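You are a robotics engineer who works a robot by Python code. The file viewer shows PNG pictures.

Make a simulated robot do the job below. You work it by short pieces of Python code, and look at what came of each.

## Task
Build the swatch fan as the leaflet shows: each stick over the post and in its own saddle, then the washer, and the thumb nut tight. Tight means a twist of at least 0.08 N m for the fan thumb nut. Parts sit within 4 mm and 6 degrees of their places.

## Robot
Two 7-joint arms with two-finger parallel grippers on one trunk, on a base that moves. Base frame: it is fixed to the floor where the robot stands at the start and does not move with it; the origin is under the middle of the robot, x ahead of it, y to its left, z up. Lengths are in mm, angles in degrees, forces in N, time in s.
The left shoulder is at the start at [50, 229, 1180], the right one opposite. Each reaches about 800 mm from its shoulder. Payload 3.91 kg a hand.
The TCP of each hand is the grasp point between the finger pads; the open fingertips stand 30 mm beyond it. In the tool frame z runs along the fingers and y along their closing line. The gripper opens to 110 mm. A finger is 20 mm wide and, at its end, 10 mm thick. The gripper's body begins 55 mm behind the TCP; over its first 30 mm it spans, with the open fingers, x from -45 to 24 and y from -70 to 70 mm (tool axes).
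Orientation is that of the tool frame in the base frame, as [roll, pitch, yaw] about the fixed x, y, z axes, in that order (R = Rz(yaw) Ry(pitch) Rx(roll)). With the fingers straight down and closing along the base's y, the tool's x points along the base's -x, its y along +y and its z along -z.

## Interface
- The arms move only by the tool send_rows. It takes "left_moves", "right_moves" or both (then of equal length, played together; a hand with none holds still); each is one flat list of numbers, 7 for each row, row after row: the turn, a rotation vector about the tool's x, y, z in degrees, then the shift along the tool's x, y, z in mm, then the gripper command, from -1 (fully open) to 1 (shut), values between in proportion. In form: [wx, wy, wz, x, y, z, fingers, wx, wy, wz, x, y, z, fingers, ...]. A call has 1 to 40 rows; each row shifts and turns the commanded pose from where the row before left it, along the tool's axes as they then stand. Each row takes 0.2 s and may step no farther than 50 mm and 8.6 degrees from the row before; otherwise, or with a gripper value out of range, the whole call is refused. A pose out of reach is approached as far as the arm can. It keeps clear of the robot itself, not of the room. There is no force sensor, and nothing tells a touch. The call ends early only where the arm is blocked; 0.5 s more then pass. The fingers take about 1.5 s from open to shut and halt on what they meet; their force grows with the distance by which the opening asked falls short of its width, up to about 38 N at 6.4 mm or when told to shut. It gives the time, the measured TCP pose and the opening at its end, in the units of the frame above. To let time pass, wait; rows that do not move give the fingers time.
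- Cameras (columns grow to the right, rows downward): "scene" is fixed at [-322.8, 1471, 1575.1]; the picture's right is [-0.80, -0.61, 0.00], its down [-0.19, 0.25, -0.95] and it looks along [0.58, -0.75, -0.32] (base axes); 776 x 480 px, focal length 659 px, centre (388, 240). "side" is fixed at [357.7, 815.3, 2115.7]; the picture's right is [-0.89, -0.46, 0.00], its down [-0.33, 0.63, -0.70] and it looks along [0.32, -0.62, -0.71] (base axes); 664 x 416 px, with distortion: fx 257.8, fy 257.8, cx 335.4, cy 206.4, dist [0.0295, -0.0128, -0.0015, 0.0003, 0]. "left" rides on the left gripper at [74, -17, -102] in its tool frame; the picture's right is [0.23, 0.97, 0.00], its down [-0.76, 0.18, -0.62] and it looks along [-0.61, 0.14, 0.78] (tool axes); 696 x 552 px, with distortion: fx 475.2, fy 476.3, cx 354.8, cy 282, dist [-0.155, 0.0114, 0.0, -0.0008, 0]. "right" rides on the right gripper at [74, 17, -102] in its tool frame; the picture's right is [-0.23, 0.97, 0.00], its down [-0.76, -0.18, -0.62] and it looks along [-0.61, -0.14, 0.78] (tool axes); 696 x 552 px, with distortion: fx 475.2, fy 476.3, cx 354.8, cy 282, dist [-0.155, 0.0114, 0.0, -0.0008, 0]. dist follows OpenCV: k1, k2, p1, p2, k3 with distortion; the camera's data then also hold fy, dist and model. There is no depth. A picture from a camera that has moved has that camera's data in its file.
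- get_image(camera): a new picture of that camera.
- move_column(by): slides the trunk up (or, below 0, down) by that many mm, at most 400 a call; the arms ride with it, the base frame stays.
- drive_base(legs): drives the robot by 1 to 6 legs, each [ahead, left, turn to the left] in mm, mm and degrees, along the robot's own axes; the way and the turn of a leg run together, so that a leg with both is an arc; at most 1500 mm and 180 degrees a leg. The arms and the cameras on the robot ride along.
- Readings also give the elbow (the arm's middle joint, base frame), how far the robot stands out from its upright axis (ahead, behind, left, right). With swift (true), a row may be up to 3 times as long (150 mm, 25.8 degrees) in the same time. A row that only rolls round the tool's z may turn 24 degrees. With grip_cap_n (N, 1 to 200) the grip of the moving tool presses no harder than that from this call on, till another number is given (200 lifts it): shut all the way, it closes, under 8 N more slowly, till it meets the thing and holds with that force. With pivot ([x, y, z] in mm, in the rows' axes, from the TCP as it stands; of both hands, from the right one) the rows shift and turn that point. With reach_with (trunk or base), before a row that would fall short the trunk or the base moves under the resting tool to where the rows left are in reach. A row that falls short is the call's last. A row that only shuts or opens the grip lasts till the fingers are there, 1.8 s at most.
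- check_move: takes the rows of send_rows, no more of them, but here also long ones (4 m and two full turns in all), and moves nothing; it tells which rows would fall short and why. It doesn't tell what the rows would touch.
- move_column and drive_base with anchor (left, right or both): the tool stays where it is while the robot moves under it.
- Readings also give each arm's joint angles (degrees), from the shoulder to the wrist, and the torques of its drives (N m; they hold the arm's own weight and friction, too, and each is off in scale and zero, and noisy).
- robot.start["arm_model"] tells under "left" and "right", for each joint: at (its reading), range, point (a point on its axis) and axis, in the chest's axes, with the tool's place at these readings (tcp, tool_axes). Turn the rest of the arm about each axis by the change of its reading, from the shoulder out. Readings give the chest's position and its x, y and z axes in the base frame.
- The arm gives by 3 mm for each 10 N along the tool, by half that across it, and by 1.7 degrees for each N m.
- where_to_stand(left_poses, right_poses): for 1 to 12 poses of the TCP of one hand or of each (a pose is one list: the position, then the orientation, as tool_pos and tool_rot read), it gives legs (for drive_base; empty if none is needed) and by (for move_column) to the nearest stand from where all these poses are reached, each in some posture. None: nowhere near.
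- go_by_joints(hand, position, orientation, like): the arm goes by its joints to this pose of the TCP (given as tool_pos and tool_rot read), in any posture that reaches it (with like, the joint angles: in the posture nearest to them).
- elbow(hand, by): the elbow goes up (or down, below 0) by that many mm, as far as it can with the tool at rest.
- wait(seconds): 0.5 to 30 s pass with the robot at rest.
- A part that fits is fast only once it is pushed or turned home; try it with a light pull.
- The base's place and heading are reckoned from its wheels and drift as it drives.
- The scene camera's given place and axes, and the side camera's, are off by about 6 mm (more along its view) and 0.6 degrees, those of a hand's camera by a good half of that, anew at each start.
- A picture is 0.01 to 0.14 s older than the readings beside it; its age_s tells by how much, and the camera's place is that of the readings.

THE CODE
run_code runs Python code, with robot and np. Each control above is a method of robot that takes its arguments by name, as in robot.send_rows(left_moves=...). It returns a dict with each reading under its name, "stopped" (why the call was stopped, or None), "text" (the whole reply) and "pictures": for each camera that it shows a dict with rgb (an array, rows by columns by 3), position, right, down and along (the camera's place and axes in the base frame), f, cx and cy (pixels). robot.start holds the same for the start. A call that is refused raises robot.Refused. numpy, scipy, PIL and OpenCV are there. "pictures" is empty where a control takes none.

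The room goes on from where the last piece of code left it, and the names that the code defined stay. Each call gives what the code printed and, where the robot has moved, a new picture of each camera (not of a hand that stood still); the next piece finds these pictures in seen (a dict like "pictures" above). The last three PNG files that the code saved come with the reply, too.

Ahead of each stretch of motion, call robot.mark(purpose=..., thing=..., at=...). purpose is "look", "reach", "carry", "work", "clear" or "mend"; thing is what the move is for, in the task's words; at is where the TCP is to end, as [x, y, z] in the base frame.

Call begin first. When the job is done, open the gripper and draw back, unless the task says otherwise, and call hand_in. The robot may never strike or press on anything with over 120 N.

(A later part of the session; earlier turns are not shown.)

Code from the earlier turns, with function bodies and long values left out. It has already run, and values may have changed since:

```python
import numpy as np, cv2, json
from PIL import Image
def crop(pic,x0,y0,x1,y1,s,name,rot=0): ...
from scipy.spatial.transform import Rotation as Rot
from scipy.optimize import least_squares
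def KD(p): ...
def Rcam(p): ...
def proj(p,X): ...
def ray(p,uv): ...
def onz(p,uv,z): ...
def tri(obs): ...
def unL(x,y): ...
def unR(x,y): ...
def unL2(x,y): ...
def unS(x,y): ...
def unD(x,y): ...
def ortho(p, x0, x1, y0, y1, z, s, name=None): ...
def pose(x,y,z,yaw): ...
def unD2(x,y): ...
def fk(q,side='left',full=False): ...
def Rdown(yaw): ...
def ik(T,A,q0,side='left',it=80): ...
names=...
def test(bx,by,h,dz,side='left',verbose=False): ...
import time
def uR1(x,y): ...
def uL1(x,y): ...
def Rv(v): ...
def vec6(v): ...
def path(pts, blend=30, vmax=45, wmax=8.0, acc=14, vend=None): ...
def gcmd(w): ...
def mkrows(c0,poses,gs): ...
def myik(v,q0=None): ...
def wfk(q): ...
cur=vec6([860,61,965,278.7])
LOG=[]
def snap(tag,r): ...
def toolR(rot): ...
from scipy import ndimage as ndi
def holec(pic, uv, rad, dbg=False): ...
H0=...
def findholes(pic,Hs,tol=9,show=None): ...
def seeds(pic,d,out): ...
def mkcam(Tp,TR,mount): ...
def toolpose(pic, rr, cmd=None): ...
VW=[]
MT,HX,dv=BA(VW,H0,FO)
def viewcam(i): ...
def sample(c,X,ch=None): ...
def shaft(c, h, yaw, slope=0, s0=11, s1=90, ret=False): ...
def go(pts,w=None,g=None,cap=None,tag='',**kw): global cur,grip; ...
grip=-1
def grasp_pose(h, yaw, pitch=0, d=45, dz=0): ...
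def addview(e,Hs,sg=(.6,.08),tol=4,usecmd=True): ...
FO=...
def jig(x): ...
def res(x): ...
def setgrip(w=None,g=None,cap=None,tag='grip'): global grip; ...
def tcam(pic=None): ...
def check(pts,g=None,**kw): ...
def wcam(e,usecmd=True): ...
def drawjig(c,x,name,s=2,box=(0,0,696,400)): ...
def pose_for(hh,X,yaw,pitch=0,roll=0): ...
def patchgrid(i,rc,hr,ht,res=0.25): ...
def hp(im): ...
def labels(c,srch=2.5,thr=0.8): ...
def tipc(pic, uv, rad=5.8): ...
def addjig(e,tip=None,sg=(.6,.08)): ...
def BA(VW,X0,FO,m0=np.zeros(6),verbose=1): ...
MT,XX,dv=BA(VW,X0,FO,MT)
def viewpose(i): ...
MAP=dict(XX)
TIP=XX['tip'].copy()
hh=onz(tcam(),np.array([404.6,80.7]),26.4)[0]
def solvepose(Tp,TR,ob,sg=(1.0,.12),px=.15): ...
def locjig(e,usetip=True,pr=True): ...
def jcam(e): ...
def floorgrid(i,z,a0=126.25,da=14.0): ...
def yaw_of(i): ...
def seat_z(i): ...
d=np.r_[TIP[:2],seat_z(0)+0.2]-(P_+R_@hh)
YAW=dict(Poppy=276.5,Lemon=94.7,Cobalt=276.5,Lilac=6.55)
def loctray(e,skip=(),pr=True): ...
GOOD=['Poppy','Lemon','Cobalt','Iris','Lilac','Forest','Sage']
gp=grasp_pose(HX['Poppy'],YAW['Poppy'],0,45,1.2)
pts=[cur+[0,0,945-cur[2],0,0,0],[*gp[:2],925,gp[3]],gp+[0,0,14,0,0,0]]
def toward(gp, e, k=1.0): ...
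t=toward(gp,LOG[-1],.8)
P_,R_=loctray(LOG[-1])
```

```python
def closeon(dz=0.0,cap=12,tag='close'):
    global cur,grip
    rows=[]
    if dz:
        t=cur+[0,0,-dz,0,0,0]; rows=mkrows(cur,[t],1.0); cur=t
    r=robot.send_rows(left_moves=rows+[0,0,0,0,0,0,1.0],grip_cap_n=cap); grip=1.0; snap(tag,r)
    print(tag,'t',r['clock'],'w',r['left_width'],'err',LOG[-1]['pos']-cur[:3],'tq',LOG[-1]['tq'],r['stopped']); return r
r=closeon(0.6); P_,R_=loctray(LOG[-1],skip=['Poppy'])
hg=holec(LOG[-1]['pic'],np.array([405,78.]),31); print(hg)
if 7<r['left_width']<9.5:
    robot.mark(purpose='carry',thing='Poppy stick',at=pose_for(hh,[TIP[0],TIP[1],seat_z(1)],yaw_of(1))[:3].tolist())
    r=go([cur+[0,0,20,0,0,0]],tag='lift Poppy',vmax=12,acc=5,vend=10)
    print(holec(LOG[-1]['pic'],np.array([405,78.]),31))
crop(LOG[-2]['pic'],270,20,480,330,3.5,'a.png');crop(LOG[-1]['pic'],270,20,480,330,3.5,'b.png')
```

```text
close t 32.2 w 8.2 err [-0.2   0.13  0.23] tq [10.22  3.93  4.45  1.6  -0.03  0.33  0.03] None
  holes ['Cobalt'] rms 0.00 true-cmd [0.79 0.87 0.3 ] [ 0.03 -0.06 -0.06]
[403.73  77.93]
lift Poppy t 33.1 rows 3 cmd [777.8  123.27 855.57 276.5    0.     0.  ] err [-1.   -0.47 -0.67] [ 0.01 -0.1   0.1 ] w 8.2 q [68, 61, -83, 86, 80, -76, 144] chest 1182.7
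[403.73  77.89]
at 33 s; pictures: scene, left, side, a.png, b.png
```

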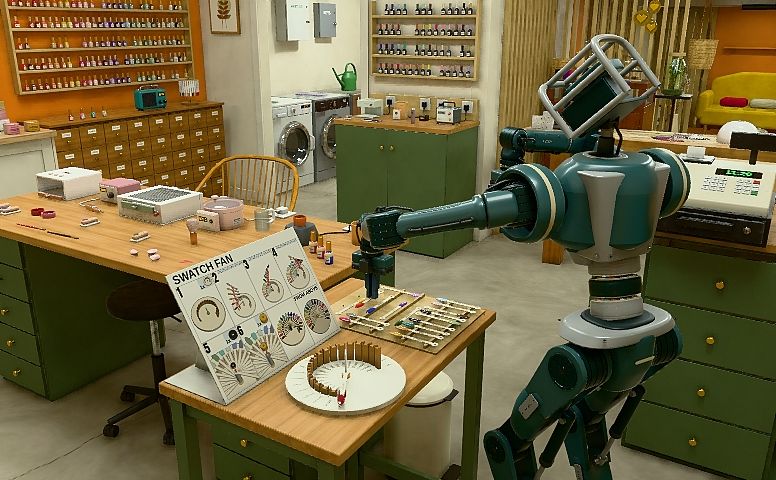

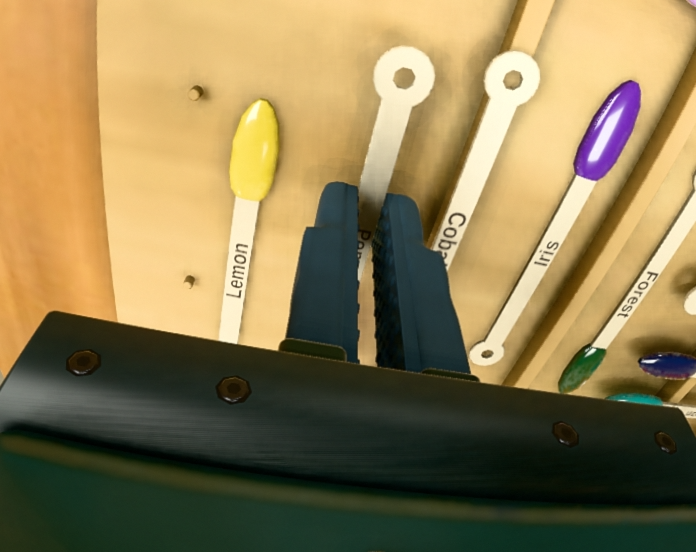

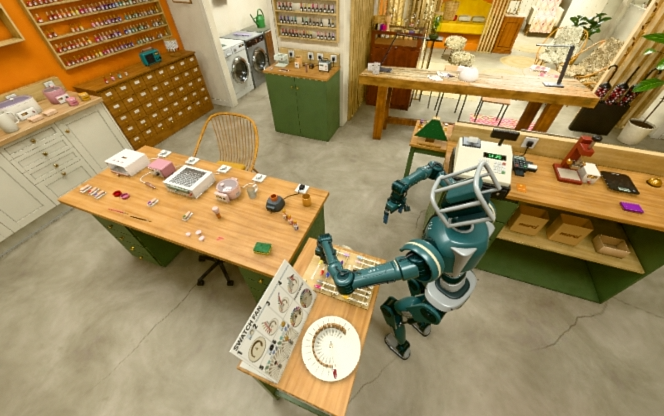

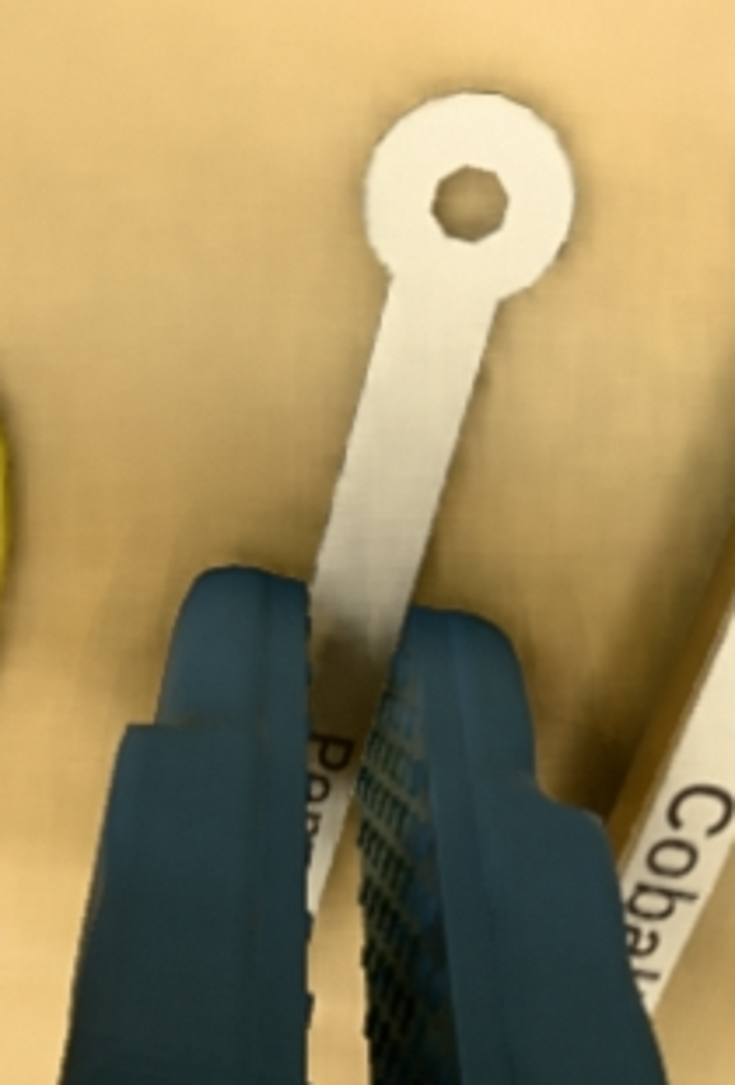

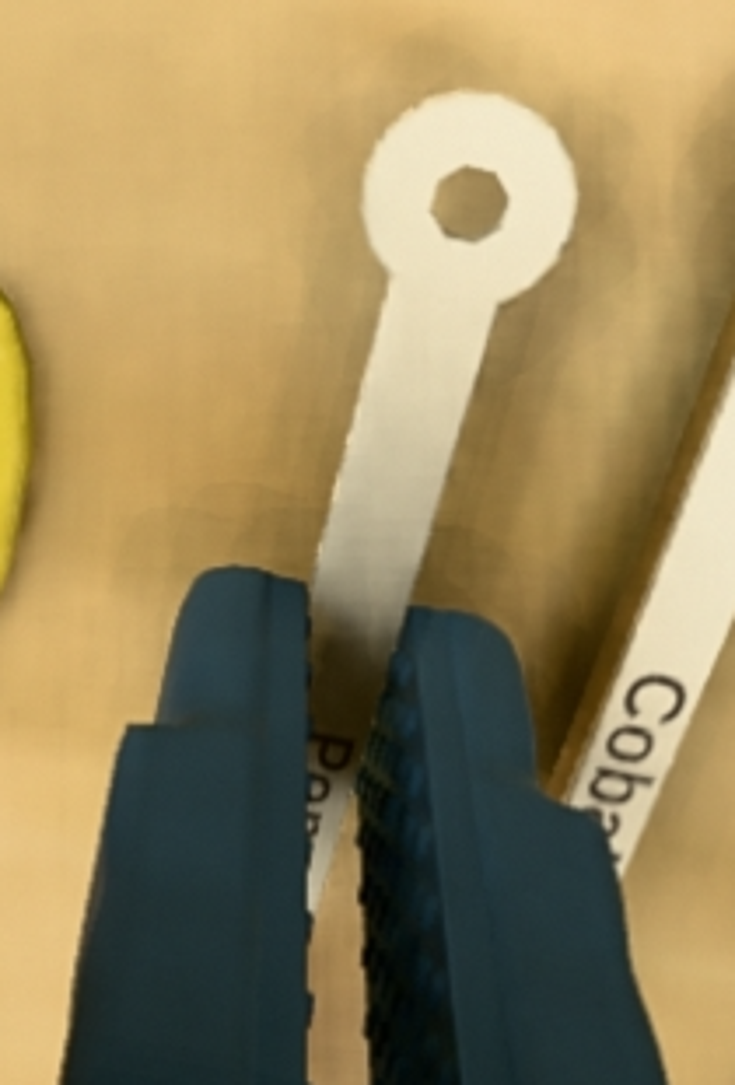

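```python
hh=onz(tcam(),holec(LOG[-1]['pic'],np.array([405,78.]),31),28.5)[0]; print(hh)
BIAS=np.array([0.3,0.0,0.2])
def carry(i,via=None,yaw=None):
    yw=yaw_of(i) if yaw is None else yaw
    robot.mark(purpose='carry',thing=names[i]+' stick',at=pose_for(hh,[TIP[0],TIP[1],seat_z(i)],yw)[:3].tolist())
    hv=pose_for(hh,TIP+[0,0,6]-BIAS,yw)
    up=cur.copy(); up[2]=925; up[4:]=0
    top=hv+[0,0,22,0,0,0]
    pts=[up]+(via or [])+[top,hv]; bl=[45]+[80]*len(via or [])+[30]
    ps=path([cur]+pts,blend=bl,vend=8)
    if len(ps)<=40:
        c=robot.check_move(left_moves=mkrows(cur,ps,grip))
        if 'every row is in reach' not in c['text']: print(c['text']); raise RuntimeError('reach')
    r=go(pts,blend=bl,vend=8,tag='jig%d a'%i); locjig(LOG[-1]); showeye(LOG[-1],'a.png'); return r
def showeye(e,name,s=9,box=(355,30,455,130)):
    x0,y0,x1,y1=box; im=cv2.resize(e['pic']['rgb'][y0:y1,x0:x1],None,fx=s,fy=s,interpolation=cv2.INTER_CUBIC)
    a=np.radians(np.arange(0,360,15))
    for rad in (3.0,8.5):
        for uv in proj(tcam(),hh+np.c_[rad*np.cos(a),rad*np.sin(a),0*a]): cv2.circle(im,tuple(int(round(v)) for v in (uv+.5-[x0,y0])*s-.5),1,(255,0,0),-1)
    if 'P' in e:
        uv=proj(jcam(e),TIP)[0]; cv2.drawMarker(im,tuple(int(round(v)) for v in (uv+.5-[x0,y0])*s-.5),(0,0,255),cv2.MARKER_CROSS,11,1)
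    Image.fromarray(im).save(name)
r=carry(1)
```

```text
[45.27 -0.15 28.5 ]
jig1 a t 36.6 rows 16 cmd [535.68 533.89 917.89 292.1    0.     0.  ] err [ 1.12  0.11 -0.49] [-0.04  0.09 -0.1 ] w 8.2 q [72, 127, -99, 93, 100, -66, 98] chest 1176.0
  n 18 rms 0.03 tip d [-0.2   0.33] r 5.5/5.5 n 35 true-cmd [ 0.66 -0.76 -0.91] [ 0.08  0.09 -0.12] hole-tip [ 0.22 -0.76  4.81]
at 37 s; pictures: scene, left, side, a.png
```

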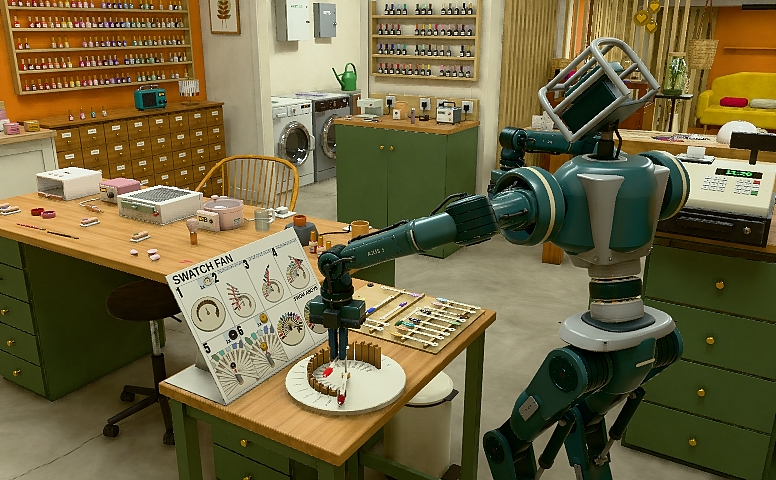

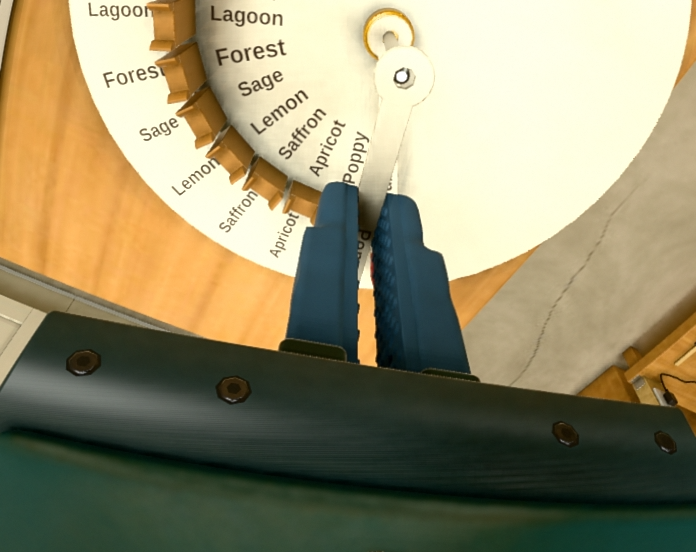

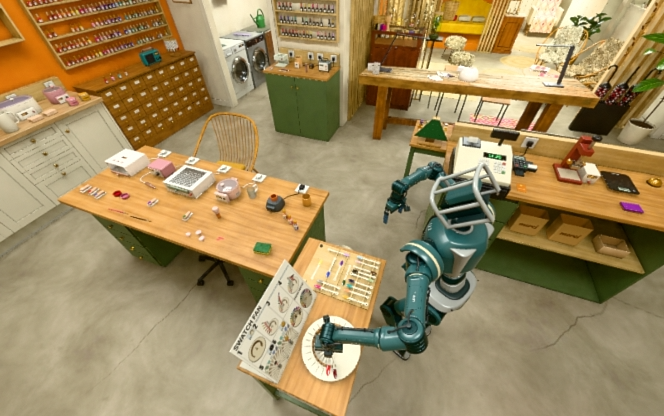

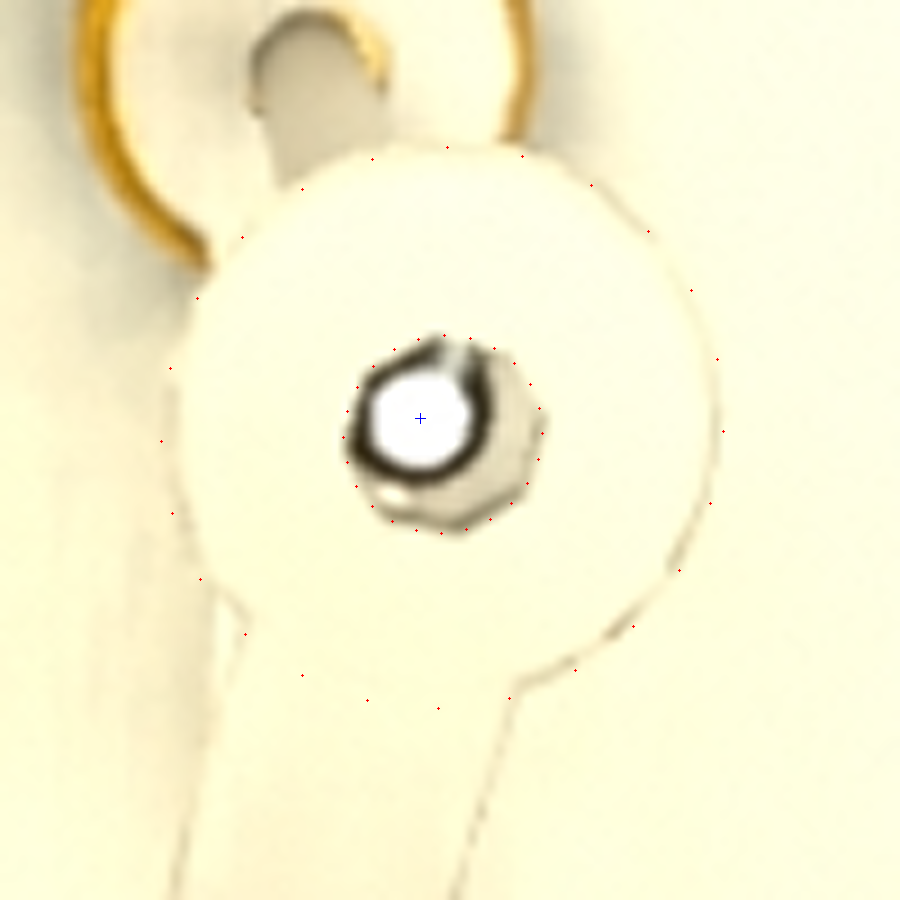

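```python
def holeW(e): return e['P']+e['R']@hh
def insert(i):
    for k in range(3):
        d=TIP+[0,0,2.7]-holeW(LOG[-1])
        if np.hypot(*d[:2])<0.55 or (k>0 and np.hypot(*d[:2])<0.7): break
        if np.hypot(*d[:2])>4 or 'tip' not in LOG[-1]['ob']: raise RuntimeError('check alignment')
        d[2]=min(d[2],0) if k else d[2]
        go([cur+np.r_[d,0,0,0]],tag='jig%d b'%i,vmax=5,acc=2); locjig(LOG[-1])
    else: raise RuntimeError('not aligned')
    d=TIP+[0,0,-7]-holeW(LOG[-1])
    r=go([cur+np.r_[d[:2],-.7,0,0,0],cur+np.r_[d,0,0,0]],tag='jig%d c'%i,vmax=3,acc=1.5,vend=3,blend=1); locjig(LOG[-1]); showeye(LOG[-1],'a.png',6)
    return r
r=insert(1)
```

```text
jig1 b t 37.3 rows 2 cmd [535.46 534.65 915.78 292.1    0.     0.  ] err [-0.16  0.05 -0.98] [ 0.06  0.13 -0.1 ] w 8.2 q [72, 127, -100, 93, 100, -66, 98] chest 1176.0
  n 17 rms 0.04 tip d [-0.29  0.57] r 5.5/5.6 n 34 true-cmd [ 0.19 -0.64 -0.84] [ 0.19  0.09 -0.08] hole-tip [-0.43  0.18  2.69]
jig1 c t 38.5 rows 4 cmd [535.89 534.46 906.09 292.1    0.     0.  ] err [1.01 1.04 0.71] [ 0.06  0.13 -0.1 ] w 8.2 q [72, 126, -101, 92, 100, -65, 98] chest 1176.0
  n 17 rms 0.05 tip d [-0.49  0.45] r 5.8/5.9 n 36 true-cmd [0.34 0.04 0.28] [ 0.15  0.07 -0.08] hole-tip [ 0.16  0.66 -5.86]
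at 38 s; pictures: scene, left, side, a.png
```

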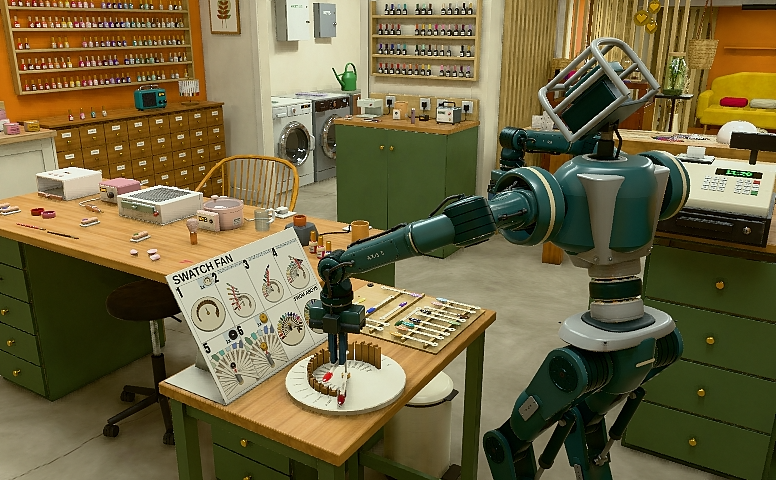

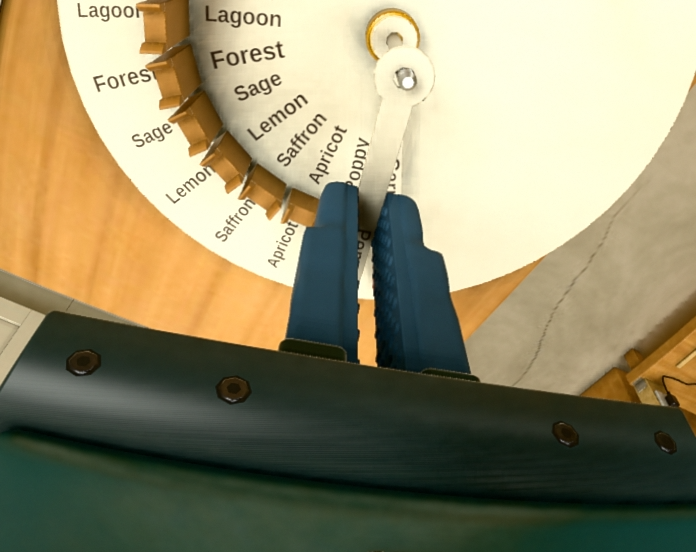

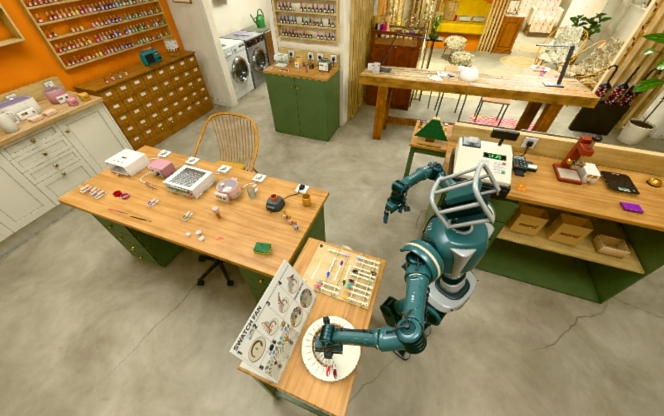

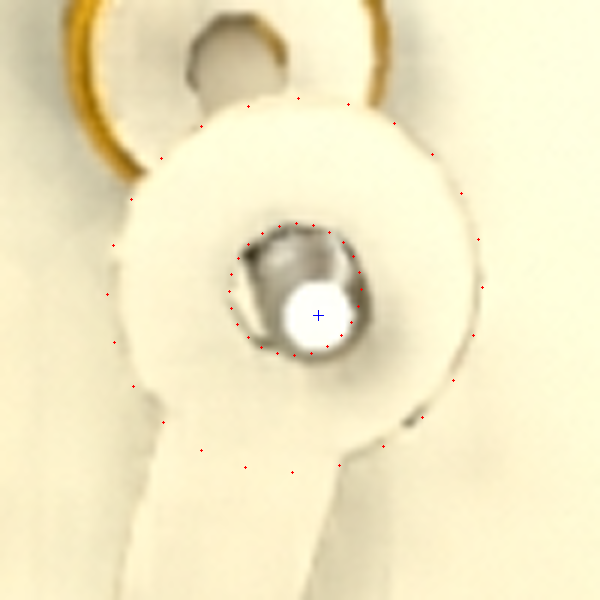

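```python
def seat(i,w=18):
    prot=max(0,30-hh[2]-1.2)      # how far the fingertips stand out under the stick
    zt=seat_z(i)+prot+0.4
    d=np.r_[TIP[:2],zt+1.0]-holeW(LOG[-1])
    go([cur+np.r_[d[:2]*.6,-3,0,0,0],cur+np.r_[d[:2]*.6,d[2],0,0,0]],tag='jig%d d'%i,vmax=8,acc=4,vend=2.5,blend=2); locjig(LOG[-1],usetip=False)
    h=holeW(LOG[-1])[2]; print('  above seat',round(h-seat_z(i),2),'tips above previous',round(h-seat_z(i)-prot,2))
    if h-zt>0.9:
        go([cur+[0,0,-(h-zt),0,0,0]],tag='jig%d e'%i,vmax=3,acc=3); locjig(LOG[-1],usetip=False); print('  above seat',round(holeW(LOG[-1])[2]-seat_z(i),2))
    robot.mark(purpose='clear',thing=names[i]+' stick',at=[cur[0],cur[1],945.])
    setgrip(w=w,tag='open%d'%i); crop(LOG[-1]['pic'],200,10,520,370,2,'a.png')
def hover(n,gp,via=None,hz=14,w=None):
    robot.mark(purpose='reach',thing=n+' stick',at=gp[:3].tolist())
    up=cur+[0,0,945-cur[2],0,0,0]; top=gp.copy(); top[2]=925
    pts=[up]+(via or [])+[top,gp+[0,0,hz,0,0,0]]; bl=[30]+[80]*len(via or [])+[45]
    ps=path([cur]+pts,blend=bl,vend=9)
    if len(ps)<=40:
        c=robot.check_move(left_moves=mkrows(cur,ps,grip))
        if 'every row is in reach' not in c['text']: print(c['text']); raise RuntimeError('reach')
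    return go(pts,blend=bl,vend=9,w=w,tag='hover '+n)
seat(1); GOOD.remove('Poppy')
ZR=817.45
c0=viewcam(0)
for n in ('Saffron','Apricot','Lagoon','Ink'):
    HX[n]=onz(c0,VW[0]['ob'][n],ZR)[0]; print(n,HX[n],np.round(shaft(c0,HX[n],185,0,11,60),2))
```

```text
jig1 d t 40.5 rows 8 cmd [535.8  534.07 858.46 292.1    0.     0.  ] err [ 1.   -0.57  1.04] [ 0.09  0.04 -0.1 ] w 8.2 q [74, 122, -110, 90, 100, -57, 98] chest 1176.0
  n 13 rms 0.06  true-cmd [ 0.45 -0.51  0.13] [ 0.05  0.01 -0.07] hole-tip [  0.21  -0.33 -53.54]
  above seat 1.65 tips above previous 1.35
jig1 e t 41.0 rows 1 cmd [535.8  534.07 857.51 292.1    0.     0.  ] err [ 0.6  -0.47  1.69] [ 0.19  0.08 -0.  ] w 8.2 q [74, 122, -110, 90, 100, -57, 98] chest 1176.1
  n 14 rms 0.06  true-cmd [ 0.08 -0.48  0.74] [0.13 0.04 0.04] hole-tip [ -0.09  -0.23 -53.95]
  above seat 1.24
open1 t 41.5 w 17.8 err [ 1.2  -0.67  1.59] None
Saffron [483.5  239.59 817.45] [186.76  -0.01   9.25  28.  ]
Apricot [492.04 201.61 817.45] [187.99   0.04   9.34  49.  ]
Lagoon [492.11 173.81 817.45] [186.76  -0.1    9.49  48.  ]
Ink [494.83 142.97 817.45] [186.48  -0.12   9.5   48.  ]
at 42 s; pictures: scene, left, side, a.png
```

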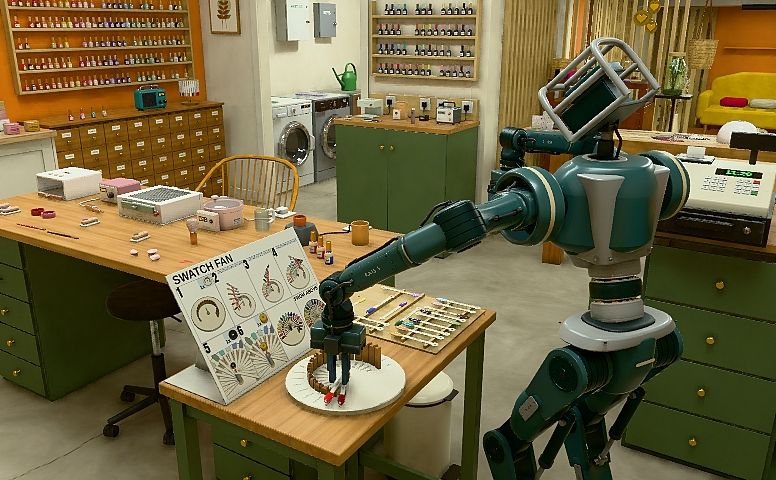

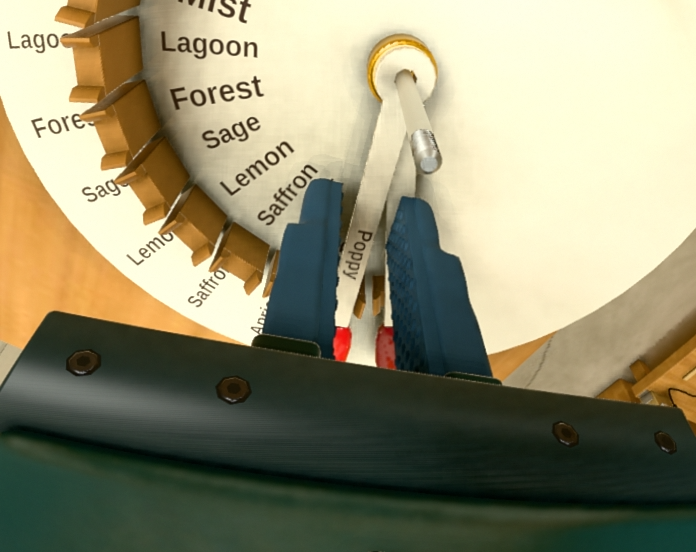

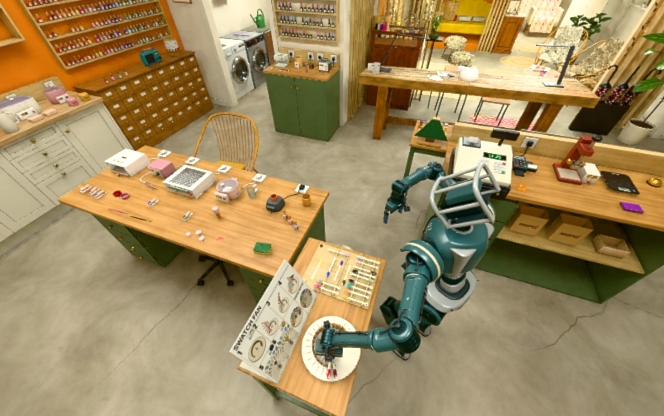

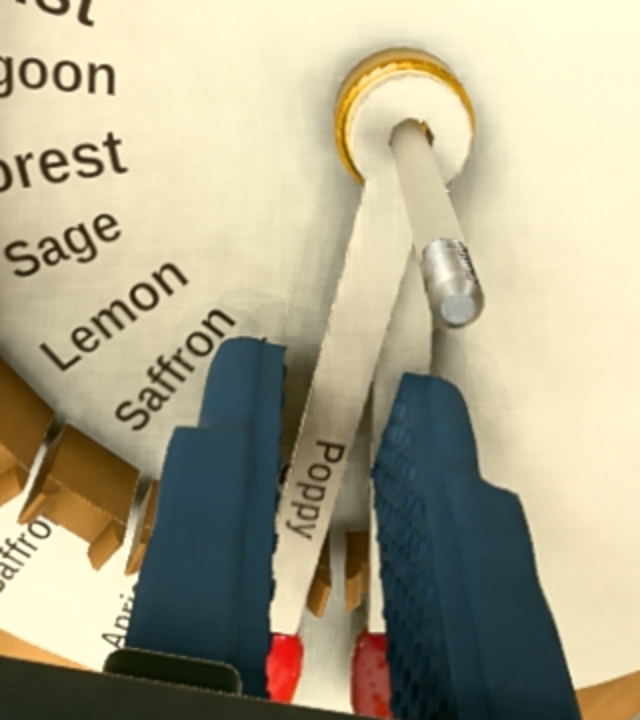

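```python
def shift(ea,eb,box):
    x0,y0,x1,y1=box; f=lambda e:(lambda g:g-cv2.GaussianBlur(g,(0,0),3))(e['pic']['rgb'].astype(np.float32).mean(2))[y0:y1,x0:x1]
    Wm=np.eye(2,3,dtype=np.float32)
    try: cc,Wm=cv2.findTransformECC(f(ea),f(eb),Wm,cv2.MOTION_TRANSLATION,(3,50,1e-5),None,1)
    except Exception as ex: return None
    return Wm[:,2].round(2),round(cc,2)
for a,b in ((-3,-2),(-2,-1)):
    print('P',shift(LOG[a],LOG[b],(360,226,373,246)),'eye',shift(LOG[a],LOG[b],(392,62,418,80)),'forest',shift(LOG[a],LOG[b],(165,70,270,112)),LOG[a]['tq'],LOG[b]['tq'])
YAW.update(Saffron=186.8,Apricot=188.0,Lagoon=186.8,Ink=186.5)
gp=grasp_pose(HX['Apricot'],YAW['Apricot'],0,45,2.0)
r=hover('Apricot',gp)
```

```text
P (array([-0.  ,  0.06], dtype=float32), 0.99) eye (array([-0.3 , -0.25], dtype=float32), 0.98) forest (array([-1.09, -0.77], dtype=float32), 1.0) [-2.55  4.59  4.57  0.72  0.12  0.23  0.06] [-1.67  3.45  4.15  0.12  0.22  0.24 -0.06]
P (array([1.09, 1.19], dtype=float32), 0.91) eye (array([1.39, 1.67], dtype=float32), 0.96) forest (array([1.39, 1.43], dtype=float32), 0.99) [-1.67  3.45  4.15  0.12  0.22  0.24 -0.06] [-1.92  4.36  3.49 -0.1   0.21  0.08 -0.02]
hover Apricot t 45.7 rows 19 cmd [536.6  207.88 859.45 188.     0.     0.  ] err [0.7  1.02 0.75] [ 0.07  0.21 -0.  ] w 17.8 q [58, 101, -93, 139, 66, -64, 74] chest 1171.1
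at 46 s; pictures: scene, left, side
```

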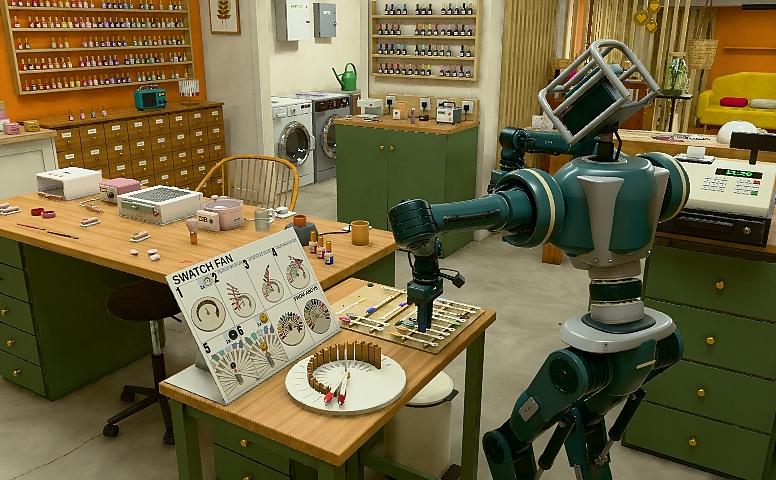

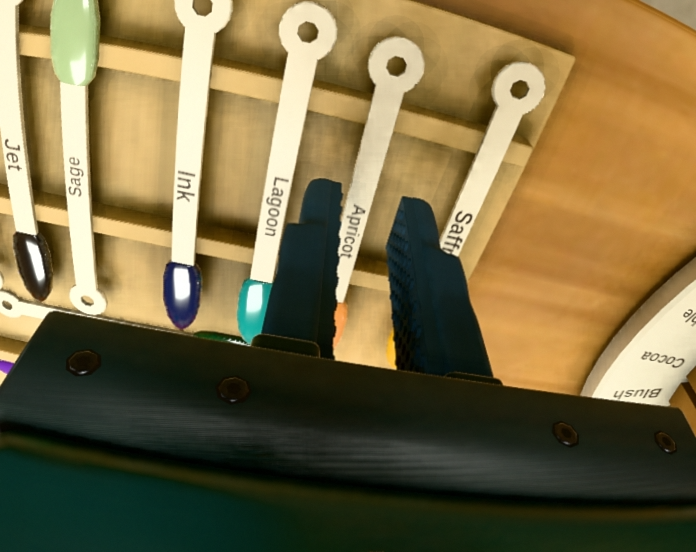

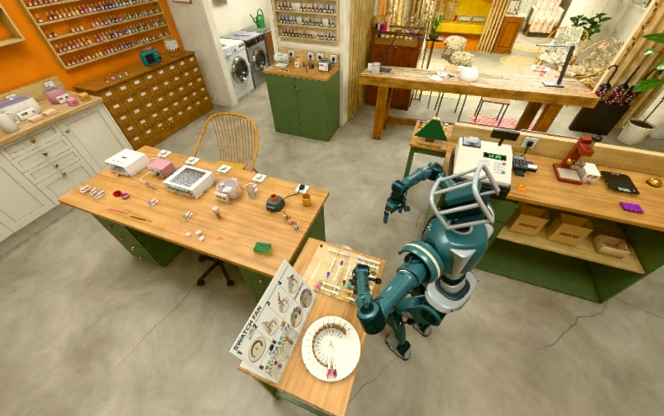

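```python
def seat_z(i): return 827.0+2.4*i
def survey(e,ns,z=None,tol=5):
    # with the camera located, fix the holes of sticks ns on their known level
    c=jcam(e); ob=findholes(c,{k:HX[k] for k in ns},tol)
    for k,u in ob.items():
        X=onz(c,u,HX[k][2] if z is None else z)[0]
        try: s=shaft(c,X,YAW[k],0,11,80)
        except Exception: s=None
        print(' ',k,X,'moved',(X-HX[k])[:2],None if s is None else np.round(s,2))
        HX[k]=X; MAP[k]=X
        if s is not None and s[3]>=15 and abs(s[0]-YAW[k])<6: YAW[k]=s[0]
    return ob
GOOD=['Lemon','Cobalt','Iris','Lilac','Forest','Sage']
P_,R_=loctray(LOG[-1]); survey(LOG[-1],['Saffron','Apricot','Lagoon','Ink'])
def eyefit(c,X,Re=None):
    # outline of an eye on the plane z=X[2]: centre and radius
    X=np.array(X,float); a=np.radians(np.arange(0,360,5)); rr=np.arange(6,11,.05)
    pr=sample(c,X+np.stack([np.cos(a)[:,None]*rr,np.sin(a)[:,None]*rr,0*a[:,None]*rr],-1),2)
    d=np.clip(-np.gradient(ndi.gaussian_filter1d(pr,3,axis=1),axis=1),0,None); w=d.max(1); dd=np.clip(d-.5*w[:,None],0,None); k=(dd*rr).sum(1)/np.maximum(dd.sum(1),1e-9); ok=w>0.35*np.percentile(w,75)
    pts=np.c_[np.cos(a)*k,np.sin(a)*k][ok]
    s=least_squares(lambda x:np.hypot(*(pts-x[:2]).T)-x[2],[0,0,8.3],loss='cauchy',f_scale=.1); return s.x,int(ok.sum())
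print('ref',eyefit(viewcam(4),HX['Lilac']),eyefit(viewcam(5),HX['Lilac']),eyefit(viewcam(5),HX['Garnet']),[eyefit(jcam(e),HX['Cobalt']) for e in LOG if e['tag'] in('hover Poppy','down Poppy')])
print([eyefit(jcam(LOG[-1]),HX[k]) for k in ('Saffron','Apricot','Lagoon')])
```

```text
holes ['Forest', 'Sage'] rms 0.05 true-cmd [-0.21  0.87  0.34] [0.08 0.05 0.03]
  Saffron [483.57 239.3  817.45] moved [ 0.07 -0.29] [186.65   0.15   8.99  51.  ]
  Apricot [491.97 201.37 817.45] moved [-0.07 -0.24] [187.93   0.14   8.8   52.  ]
  Lagoon [492.1  173.79 817.45] moved [-0.01 -0.02] [186.49   0.04   8.8   69.  ]
ref (array([ 0.22, -0.17,  8.38]), 62) (array([ 0.08, -0.24,  8.38]), 62) (array([ 0.2 , -0.14,  8.33]), 63) [(array([ 0.34, -0.05,  8.41]), 63), (array([ 0.36, -0.04,  8.42]), 63)]
[(array([ 0.07, -0.34,  8.39]), 63), (array([-0.03, -0.13,  8.35]), 62), (array([-0.03, -0.09,  8.3 ]), 63)]
at 46 s; pictures: none, as the robot has not moved
```

```python
def pick(n,dz=2.0,d=45,press=0.0,cap=12):
    global hh,GOOD
    gp=grasp_pose(HX[n],YAW[n],0,d,dz); t=toward(gp,LOG[-1],.8); t[2]-=press
    go([t],tag='down '+n,vmax=7,acc=5,vend=2.5)
    P_,R_=loctray(LOG[-1]); ht=R_.T@(HX[n]-P_); print('  hole in tool',ht)
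    if abs(ht[1])>2.5 or ht[2]>30-dz+1.6 or ht[2]>29.6: raise RuntimeError('grasp pose off')
    extra=float(np.clip(ht[2]-(30-dz)-0.2,0,1.0)) if ht[2]-(30-dz)>0.6 else 0.0
    r=closeon(extra,cap); GOOD=[k for k in GOOD if k!=n]
    u=holec(LOG[-1]['pic'],proj(tcam(),[ht[0],0,ht[2]])[0],31)
    if u is None or not 7.3<r['left_width']<9: raise RuntimeError('grip?')
    if extra: P2,R2=loctray(LOG[-1]); ht[2]=(R2.T@(HX[n]-P2))[2]
    hh=onz(tcam(),u,ht[2])[0]; print('  hh',hh)
GOOD+=['Saffron','Apricot','Lagoon']
pick('Apricot'); carry(2); r=insert(2)
```

```text
down Apricot t 46.7 rows 4 cmd [536.7  206.89 845.18 187.93   0.     0.  ] err [0.2  0.91 1.62] [0.09 0.11 0.17] w 17.8 q [56, 99, -94, 137, 64, -62, 76] chest 1171.1
  holes ['Saffron', 'Apricot', 'Lagoon'] rms 0.03 true-cmd [0.58 0.7  0.64] [0.11 0.03 0.11]
  hole in tool [45.73  0.13 28.38]
close t 47.9 w 7.9 err [0.2  1.01 1.42] tq [2.79 5.39 3.04 2.81 0.02 0.24 0.03] None
  hh [45.61 -0.04 28.38]
jig2 a t 51.7 rows 17 cmd [546.38 537.15 917.77 278.1    0.     0.  ] err [ 0.62  0.55 -1.37] [-0.11  0.09 -0.1 ] w 7.9 q [67, 124, -98, 90, 104, -63, 83] chest 1179.6
  n 16 rms 0.07 tip d [-0.27  0.82] r 5.3/5.5 n 31 true-cmd [ 0.97  0.38 -0.74] [ 0.11  0.05 -0.04] hole-tip [0.61 0.43 4.97]
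jig2 b t 52.3 rows 2 cmd [545.77 536.72 915.5  278.1    0.     0.  ] err [0.93 0.48 1.  ] [-0.1  -0.01 -0.1 ] w 7.9 q [67, 124, -98, 91, 104, -63, 83] chest 1179.5
  n 16 rms 0.07 tip d [-0.35  0.88] r 5.5/5.6 n 37 true-cmd [ 0.88 -0.06  0.06] [ 0.15 -0.02 -0.1 ] hole-tip [-0.1  -0.43  3.47]
jig2 c t 53.5 rows 5 cmd [545.87 537.14 905.03 278.1    0.     0.  ] err [ 1.53 -0.14 -0.23] [-0.11  0.09 -0.1 ] w 7.9 q [67, 123, -100, 90, 104, -61, 83] chest 1179.6
  n 17 rms 0.08 tip d [-0.09  0.9 ] r 5.8/6.0 n 32 true-cmd [ 1.11 -0.42  0.23] [ 0.09  0.03 -0.08] hole-tip [ 0.21 -0.39 -6.79]
at 54 s; pictures: scene, left, side, a.png
```

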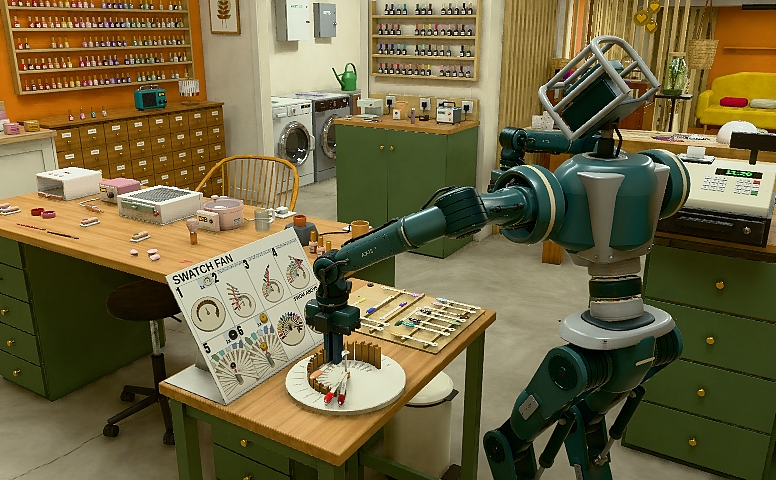

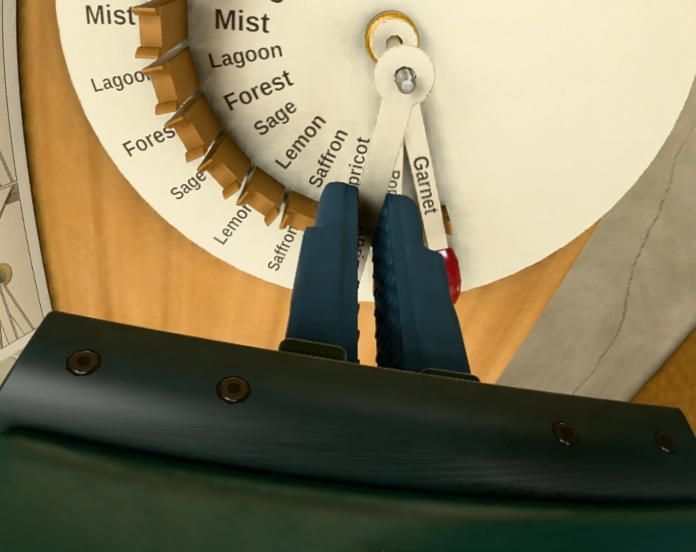

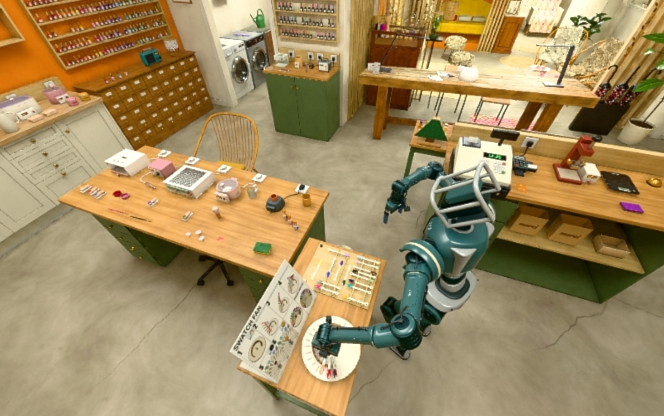

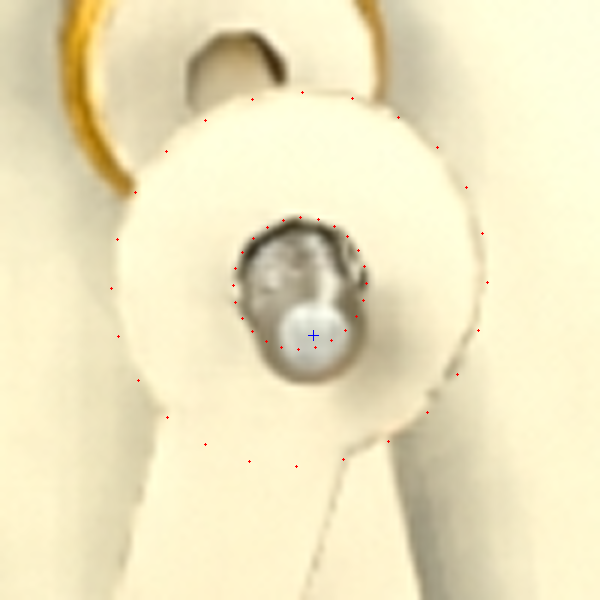

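```python
seat(2)
gp=grasp_pose(HX['Saffron'],YAW['Saffron'],0,45,2.2)
r=hover('Saffron',gp); P_,R_=loctray(LOG[-1])
def addlog(e):
    c,Tp,TR=wcam(e); VW.append(dict(p=Tp,R=TR,ob=dict(e['ob']),sg=(.6,.08),pic=e['pic'],e=e))
for e in LOG:
    if e['tag'] in ('jig0 d','jig0 e','jig1 c','jig2 a','jig2 c','hover Poppy'): addlog(e)
X0=dict(H0); X0.update(MAP)
t=time.time(); MT2,XX2,dv=BA(VW,X0,FO,MT); print(time.time()-t)
```

```text
jig2 d t 55.4 rows 8 cmd [545.74 537.38 861.85 278.1    0.     0.  ] err [0.96 0.32 0.25] [-0.1  -0.01 -0.1 ] w 7.9 q [69, 119, -108, 88, 104, -54, 83] chest 1179.5
  n 12 rms 0.07  true-cmd [ 0.62 -0.43 -0.42] [-0.03 -0.03 -0.09] hole-tip [ -0.38  -0.23 -50.52]
  above seat 1.27 tips above previous 0.86
open2 t 55.9 w 17.9 err [0.96 0.42 0.15] None
hover Saffron t 59.8 rows 17 cmd [528.27 244.51 859.25 186.65   0.     0.  ] err [ 0.43 -0.51  1.15] [ 0.15  0.42 -0.15] w 17.9 q [56, 107, -94, 137, 68, -58, 65] chest 1176.5
  holes ['Sage', 'Saffron', 'Lagoon'] rms 0.09 true-cmd [-0.04 -0.1   0.88] [ 0.1   0.21 -0.18]
mount [ 1.97 -3.39 -1.78  0.24 -0.    0.17] +- [0.27 0.19 0.46 0.05 0.06 0.06] finger,zd [  9.54   0.01   0.76 814.76] cost 19.7
rms [0.06, 0.04, 0.03, 0.04, 0.04, 0.03, 0.06, 0.02, 0.02, 0.02, 0.02, 0.03, 0.04, 0.03, 0.3]
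hover garnet true-cmd [0.83 0.46 0.12] [ 0.09  0.06 -0.14]
down garnet true-cmd [-0.19  0.38 -0.66] [ 0.1   0.   -0.09]
jig0 a true-cmd [-1.44  1.2   0.53] [-0.16  0.19 -0.21]
jig0 b true-cmd [0.35 0.45 0.07] [ 0.01  0.17 -0.21]
jig0 d true-cmd [ 0.67 -0.03  0.33] [ 0.04  0.21 -0.15]
jig0 e true-cmd [ 1.12 -0.05  0.11] [ 0.04  0.16 -0.14]
hover Poppy true-cmd [ 0.27  0.65 -0.59] [ 0.09  0.03 -0.11]
jig1 c true-cmd [0.13 0.48 0.4 ] [ 0.05  0.08 -0.08]
jig2 a true-cmd [ 0.77  0.84 -0.62] [ 0.01  0.07 -0.05]
jig2 c true-cmd [0.92 0.02 0.28] [ 0.02  0.07 -0.11]
Garnet [860.06  17.39 812.48] [0.34 0.37 0.75]
Poppy [783.13  79.09 807.43] [0.31 0.34 0.6 ]
Lemon [809.38 235.18 807.34] [0.31 0.35 0.66]
Cobalt [751.17  69.35 817.42] [0.32 0.33 0.59]
Iris [693.8  184.39 807.22] [0.29 0.34 0.63]
Lilac [812.81  27.92 817.42] [0.35 0.35 0.65]
Forest [654.11  69.67 807.34] [0.34 0.36 0.61]
Sage [623.46 115.67 817.19] [0.34 0.37 0.61]
tip [552.92 492.42 883.65] [0.27 0.29 0.67]
11.986220359802246
at 60 s; pictures: scene, left, side, a.png
```

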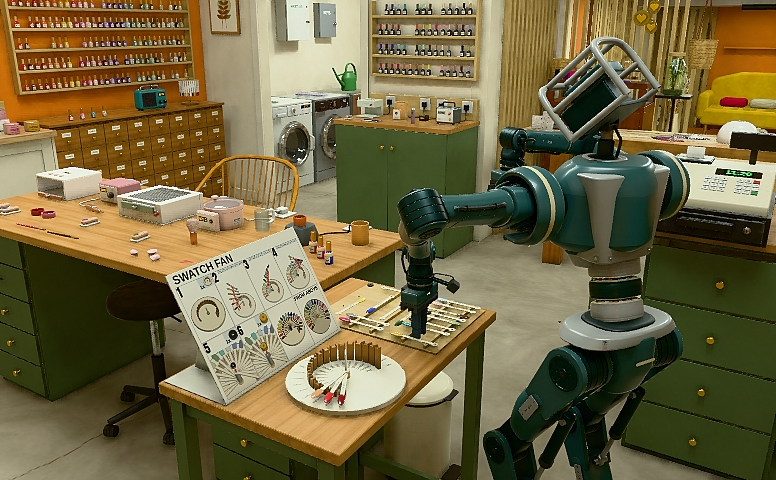

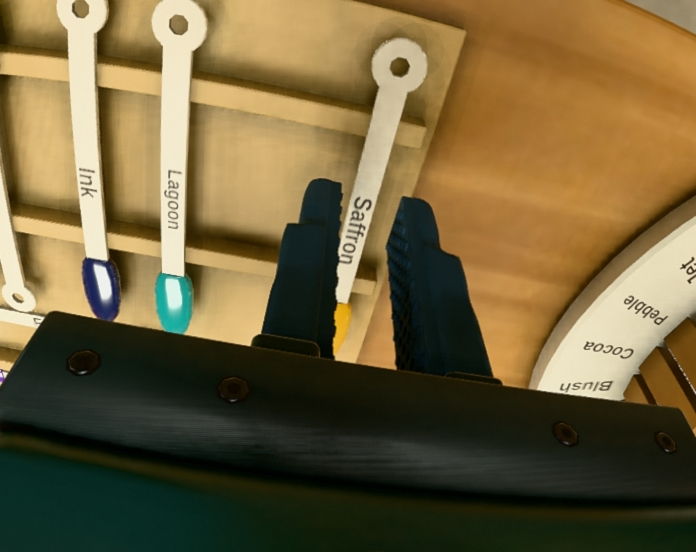

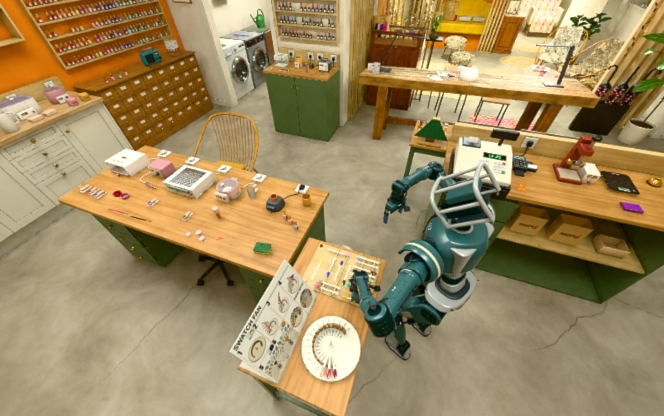

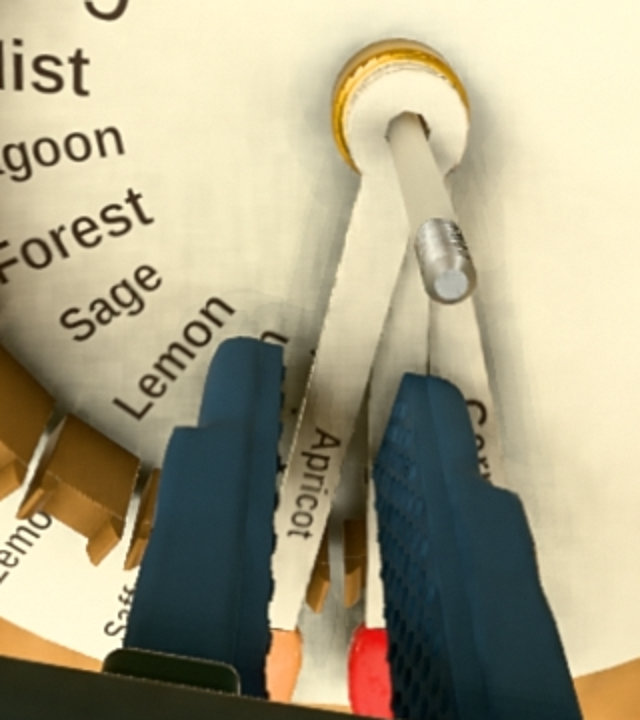

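```python
def adopt(MT2,XX2,keep=()):
    global MT,TIP
    MT=MT2
    for k,v in XX2.items():
        if k in H0 and sum(k in w['ob'] for w in VW)<2: continue
        MAP[k]=v
        if k in H0: HX[k]=v
    TIP=MAP['tip'].copy()
adopt(MT2,XX2)
def dropped(ea,eb):
    locjig(ea,False,False); locjig(eb,False,False)
    s=shift(ea,eb,(359,222,372,250))
    if s is None: return None
    X=ea['P']+ea['R']@onz(tcam(),(365.5,236),hh[2]-1.2)[0]; u0=proj(jcam(eb),X)[0]; J=proj(jcam(eb),X-[0,0,1])[0]-u0
    return round(float((np.array([365.5,236])+s[0]-u0)[1]/J[1]),2),s[1]
print('drop',dropped(*[e for e in LOG if e['tag'] in('jig2 d','open2')]))
P_,R_=loctray(LOG[-1]); survey(LOG[-1],['Saffron','Ink'])
BIAS=np.array([0.6,0.4,-0.4])
pick('Saffron',2.2); carry(3); r=insert(3)
```

```text
drop None
  holes ['Sage', 'Saffron', 'Lagoon'] rms 0.07 true-cmd [ 0.05 -0.13  0.78] [ 0.14  0.28 -0.2 ]
  Saffron [483.54 239.29 817.45] moved [-0.03 -0.01] [186.66   0.09   8.86  61.  ]
down Saffron t 61.0 rows 4 cmd [528.2  244.61 844.62 186.66   0.     0.  ] err [ 0.5  -0.61 -0.82] [ 0.06  0.31 -0.16] w 17.9 q [54, 105, -96, 135, 65, -56, 67] chest 1176.5
  holes ['Saffron', 'Lagoon'] rms 0.02 true-cmd [ 0.51 -0.21 -0.28] [ 0.08  0.22 -0.2 ]
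  hole in tool [45.36 -0.05 27.06]
close t 62.2 w 8.1 err [ 0.9  -1.11 -0.92] tq [1.86 5.61 3.15 2.6  0.07 0.24 0.05] None
  hh [45.64 -0.24 27.06]
jig3 a t 65.6 rows 15 cmd [556.77 537.44 917.11 264.1    0.     0.  ] err [ 0.23 -2.14 -0.51] [ 0.07 -0.31 -0.2 ] w 8.1 q [67, 123, -98, 90, 104, -63, 69] chest 1178.9
  n 15 rms 0.04 tip d [-0.33  0.22] r 5.5/5.6 n 34 true-cmd [ 0.65 -0.38 -1.25] [ 0.06 -0.29 -0.13] hole-tip [ 0.08 -0.74  5.08]
jig3 b t 66.5 rows 2 cmd [556.69 538.18 914.73 264.1    0.     0.  ] err [ 0.21 -0.08  0.57] [ 0.07 -0.31 -0.2 ] w 8.1 q [67, 122, -98, 89, 104, -63, 69] chest 1178.9
  n 14 rms 0.03 tip d [-0.2   0.45] r 5.3/5.6 n 24 true-cmd [0.55 0.1  0.11] [ 0.17 -0.28 -0.17] hole-tip [-0.13  0.54  3.98]
jig3 c t 67.7 rows 5 cmd [556.82 537.64 903.75 264.1    0.     0.  ] err [ 0.98 -0.64  0.25] [ 0.07 -0.31 -0.2 ] w 8.1 q [67, 122, -100, 89, 104, -61, 69] chest 1178.9
  n 16 rms 0.07 tip d [-0.02  0.26] r 5.6/6.0 n 23 true-cmd [ 0.36 -0.08 -0.23] [ 0.07 -0.17 -0.17] hole-tip [-0.25 -0.23 -7.26]
at 68 s; pictures: scene, left, side, a.png
```

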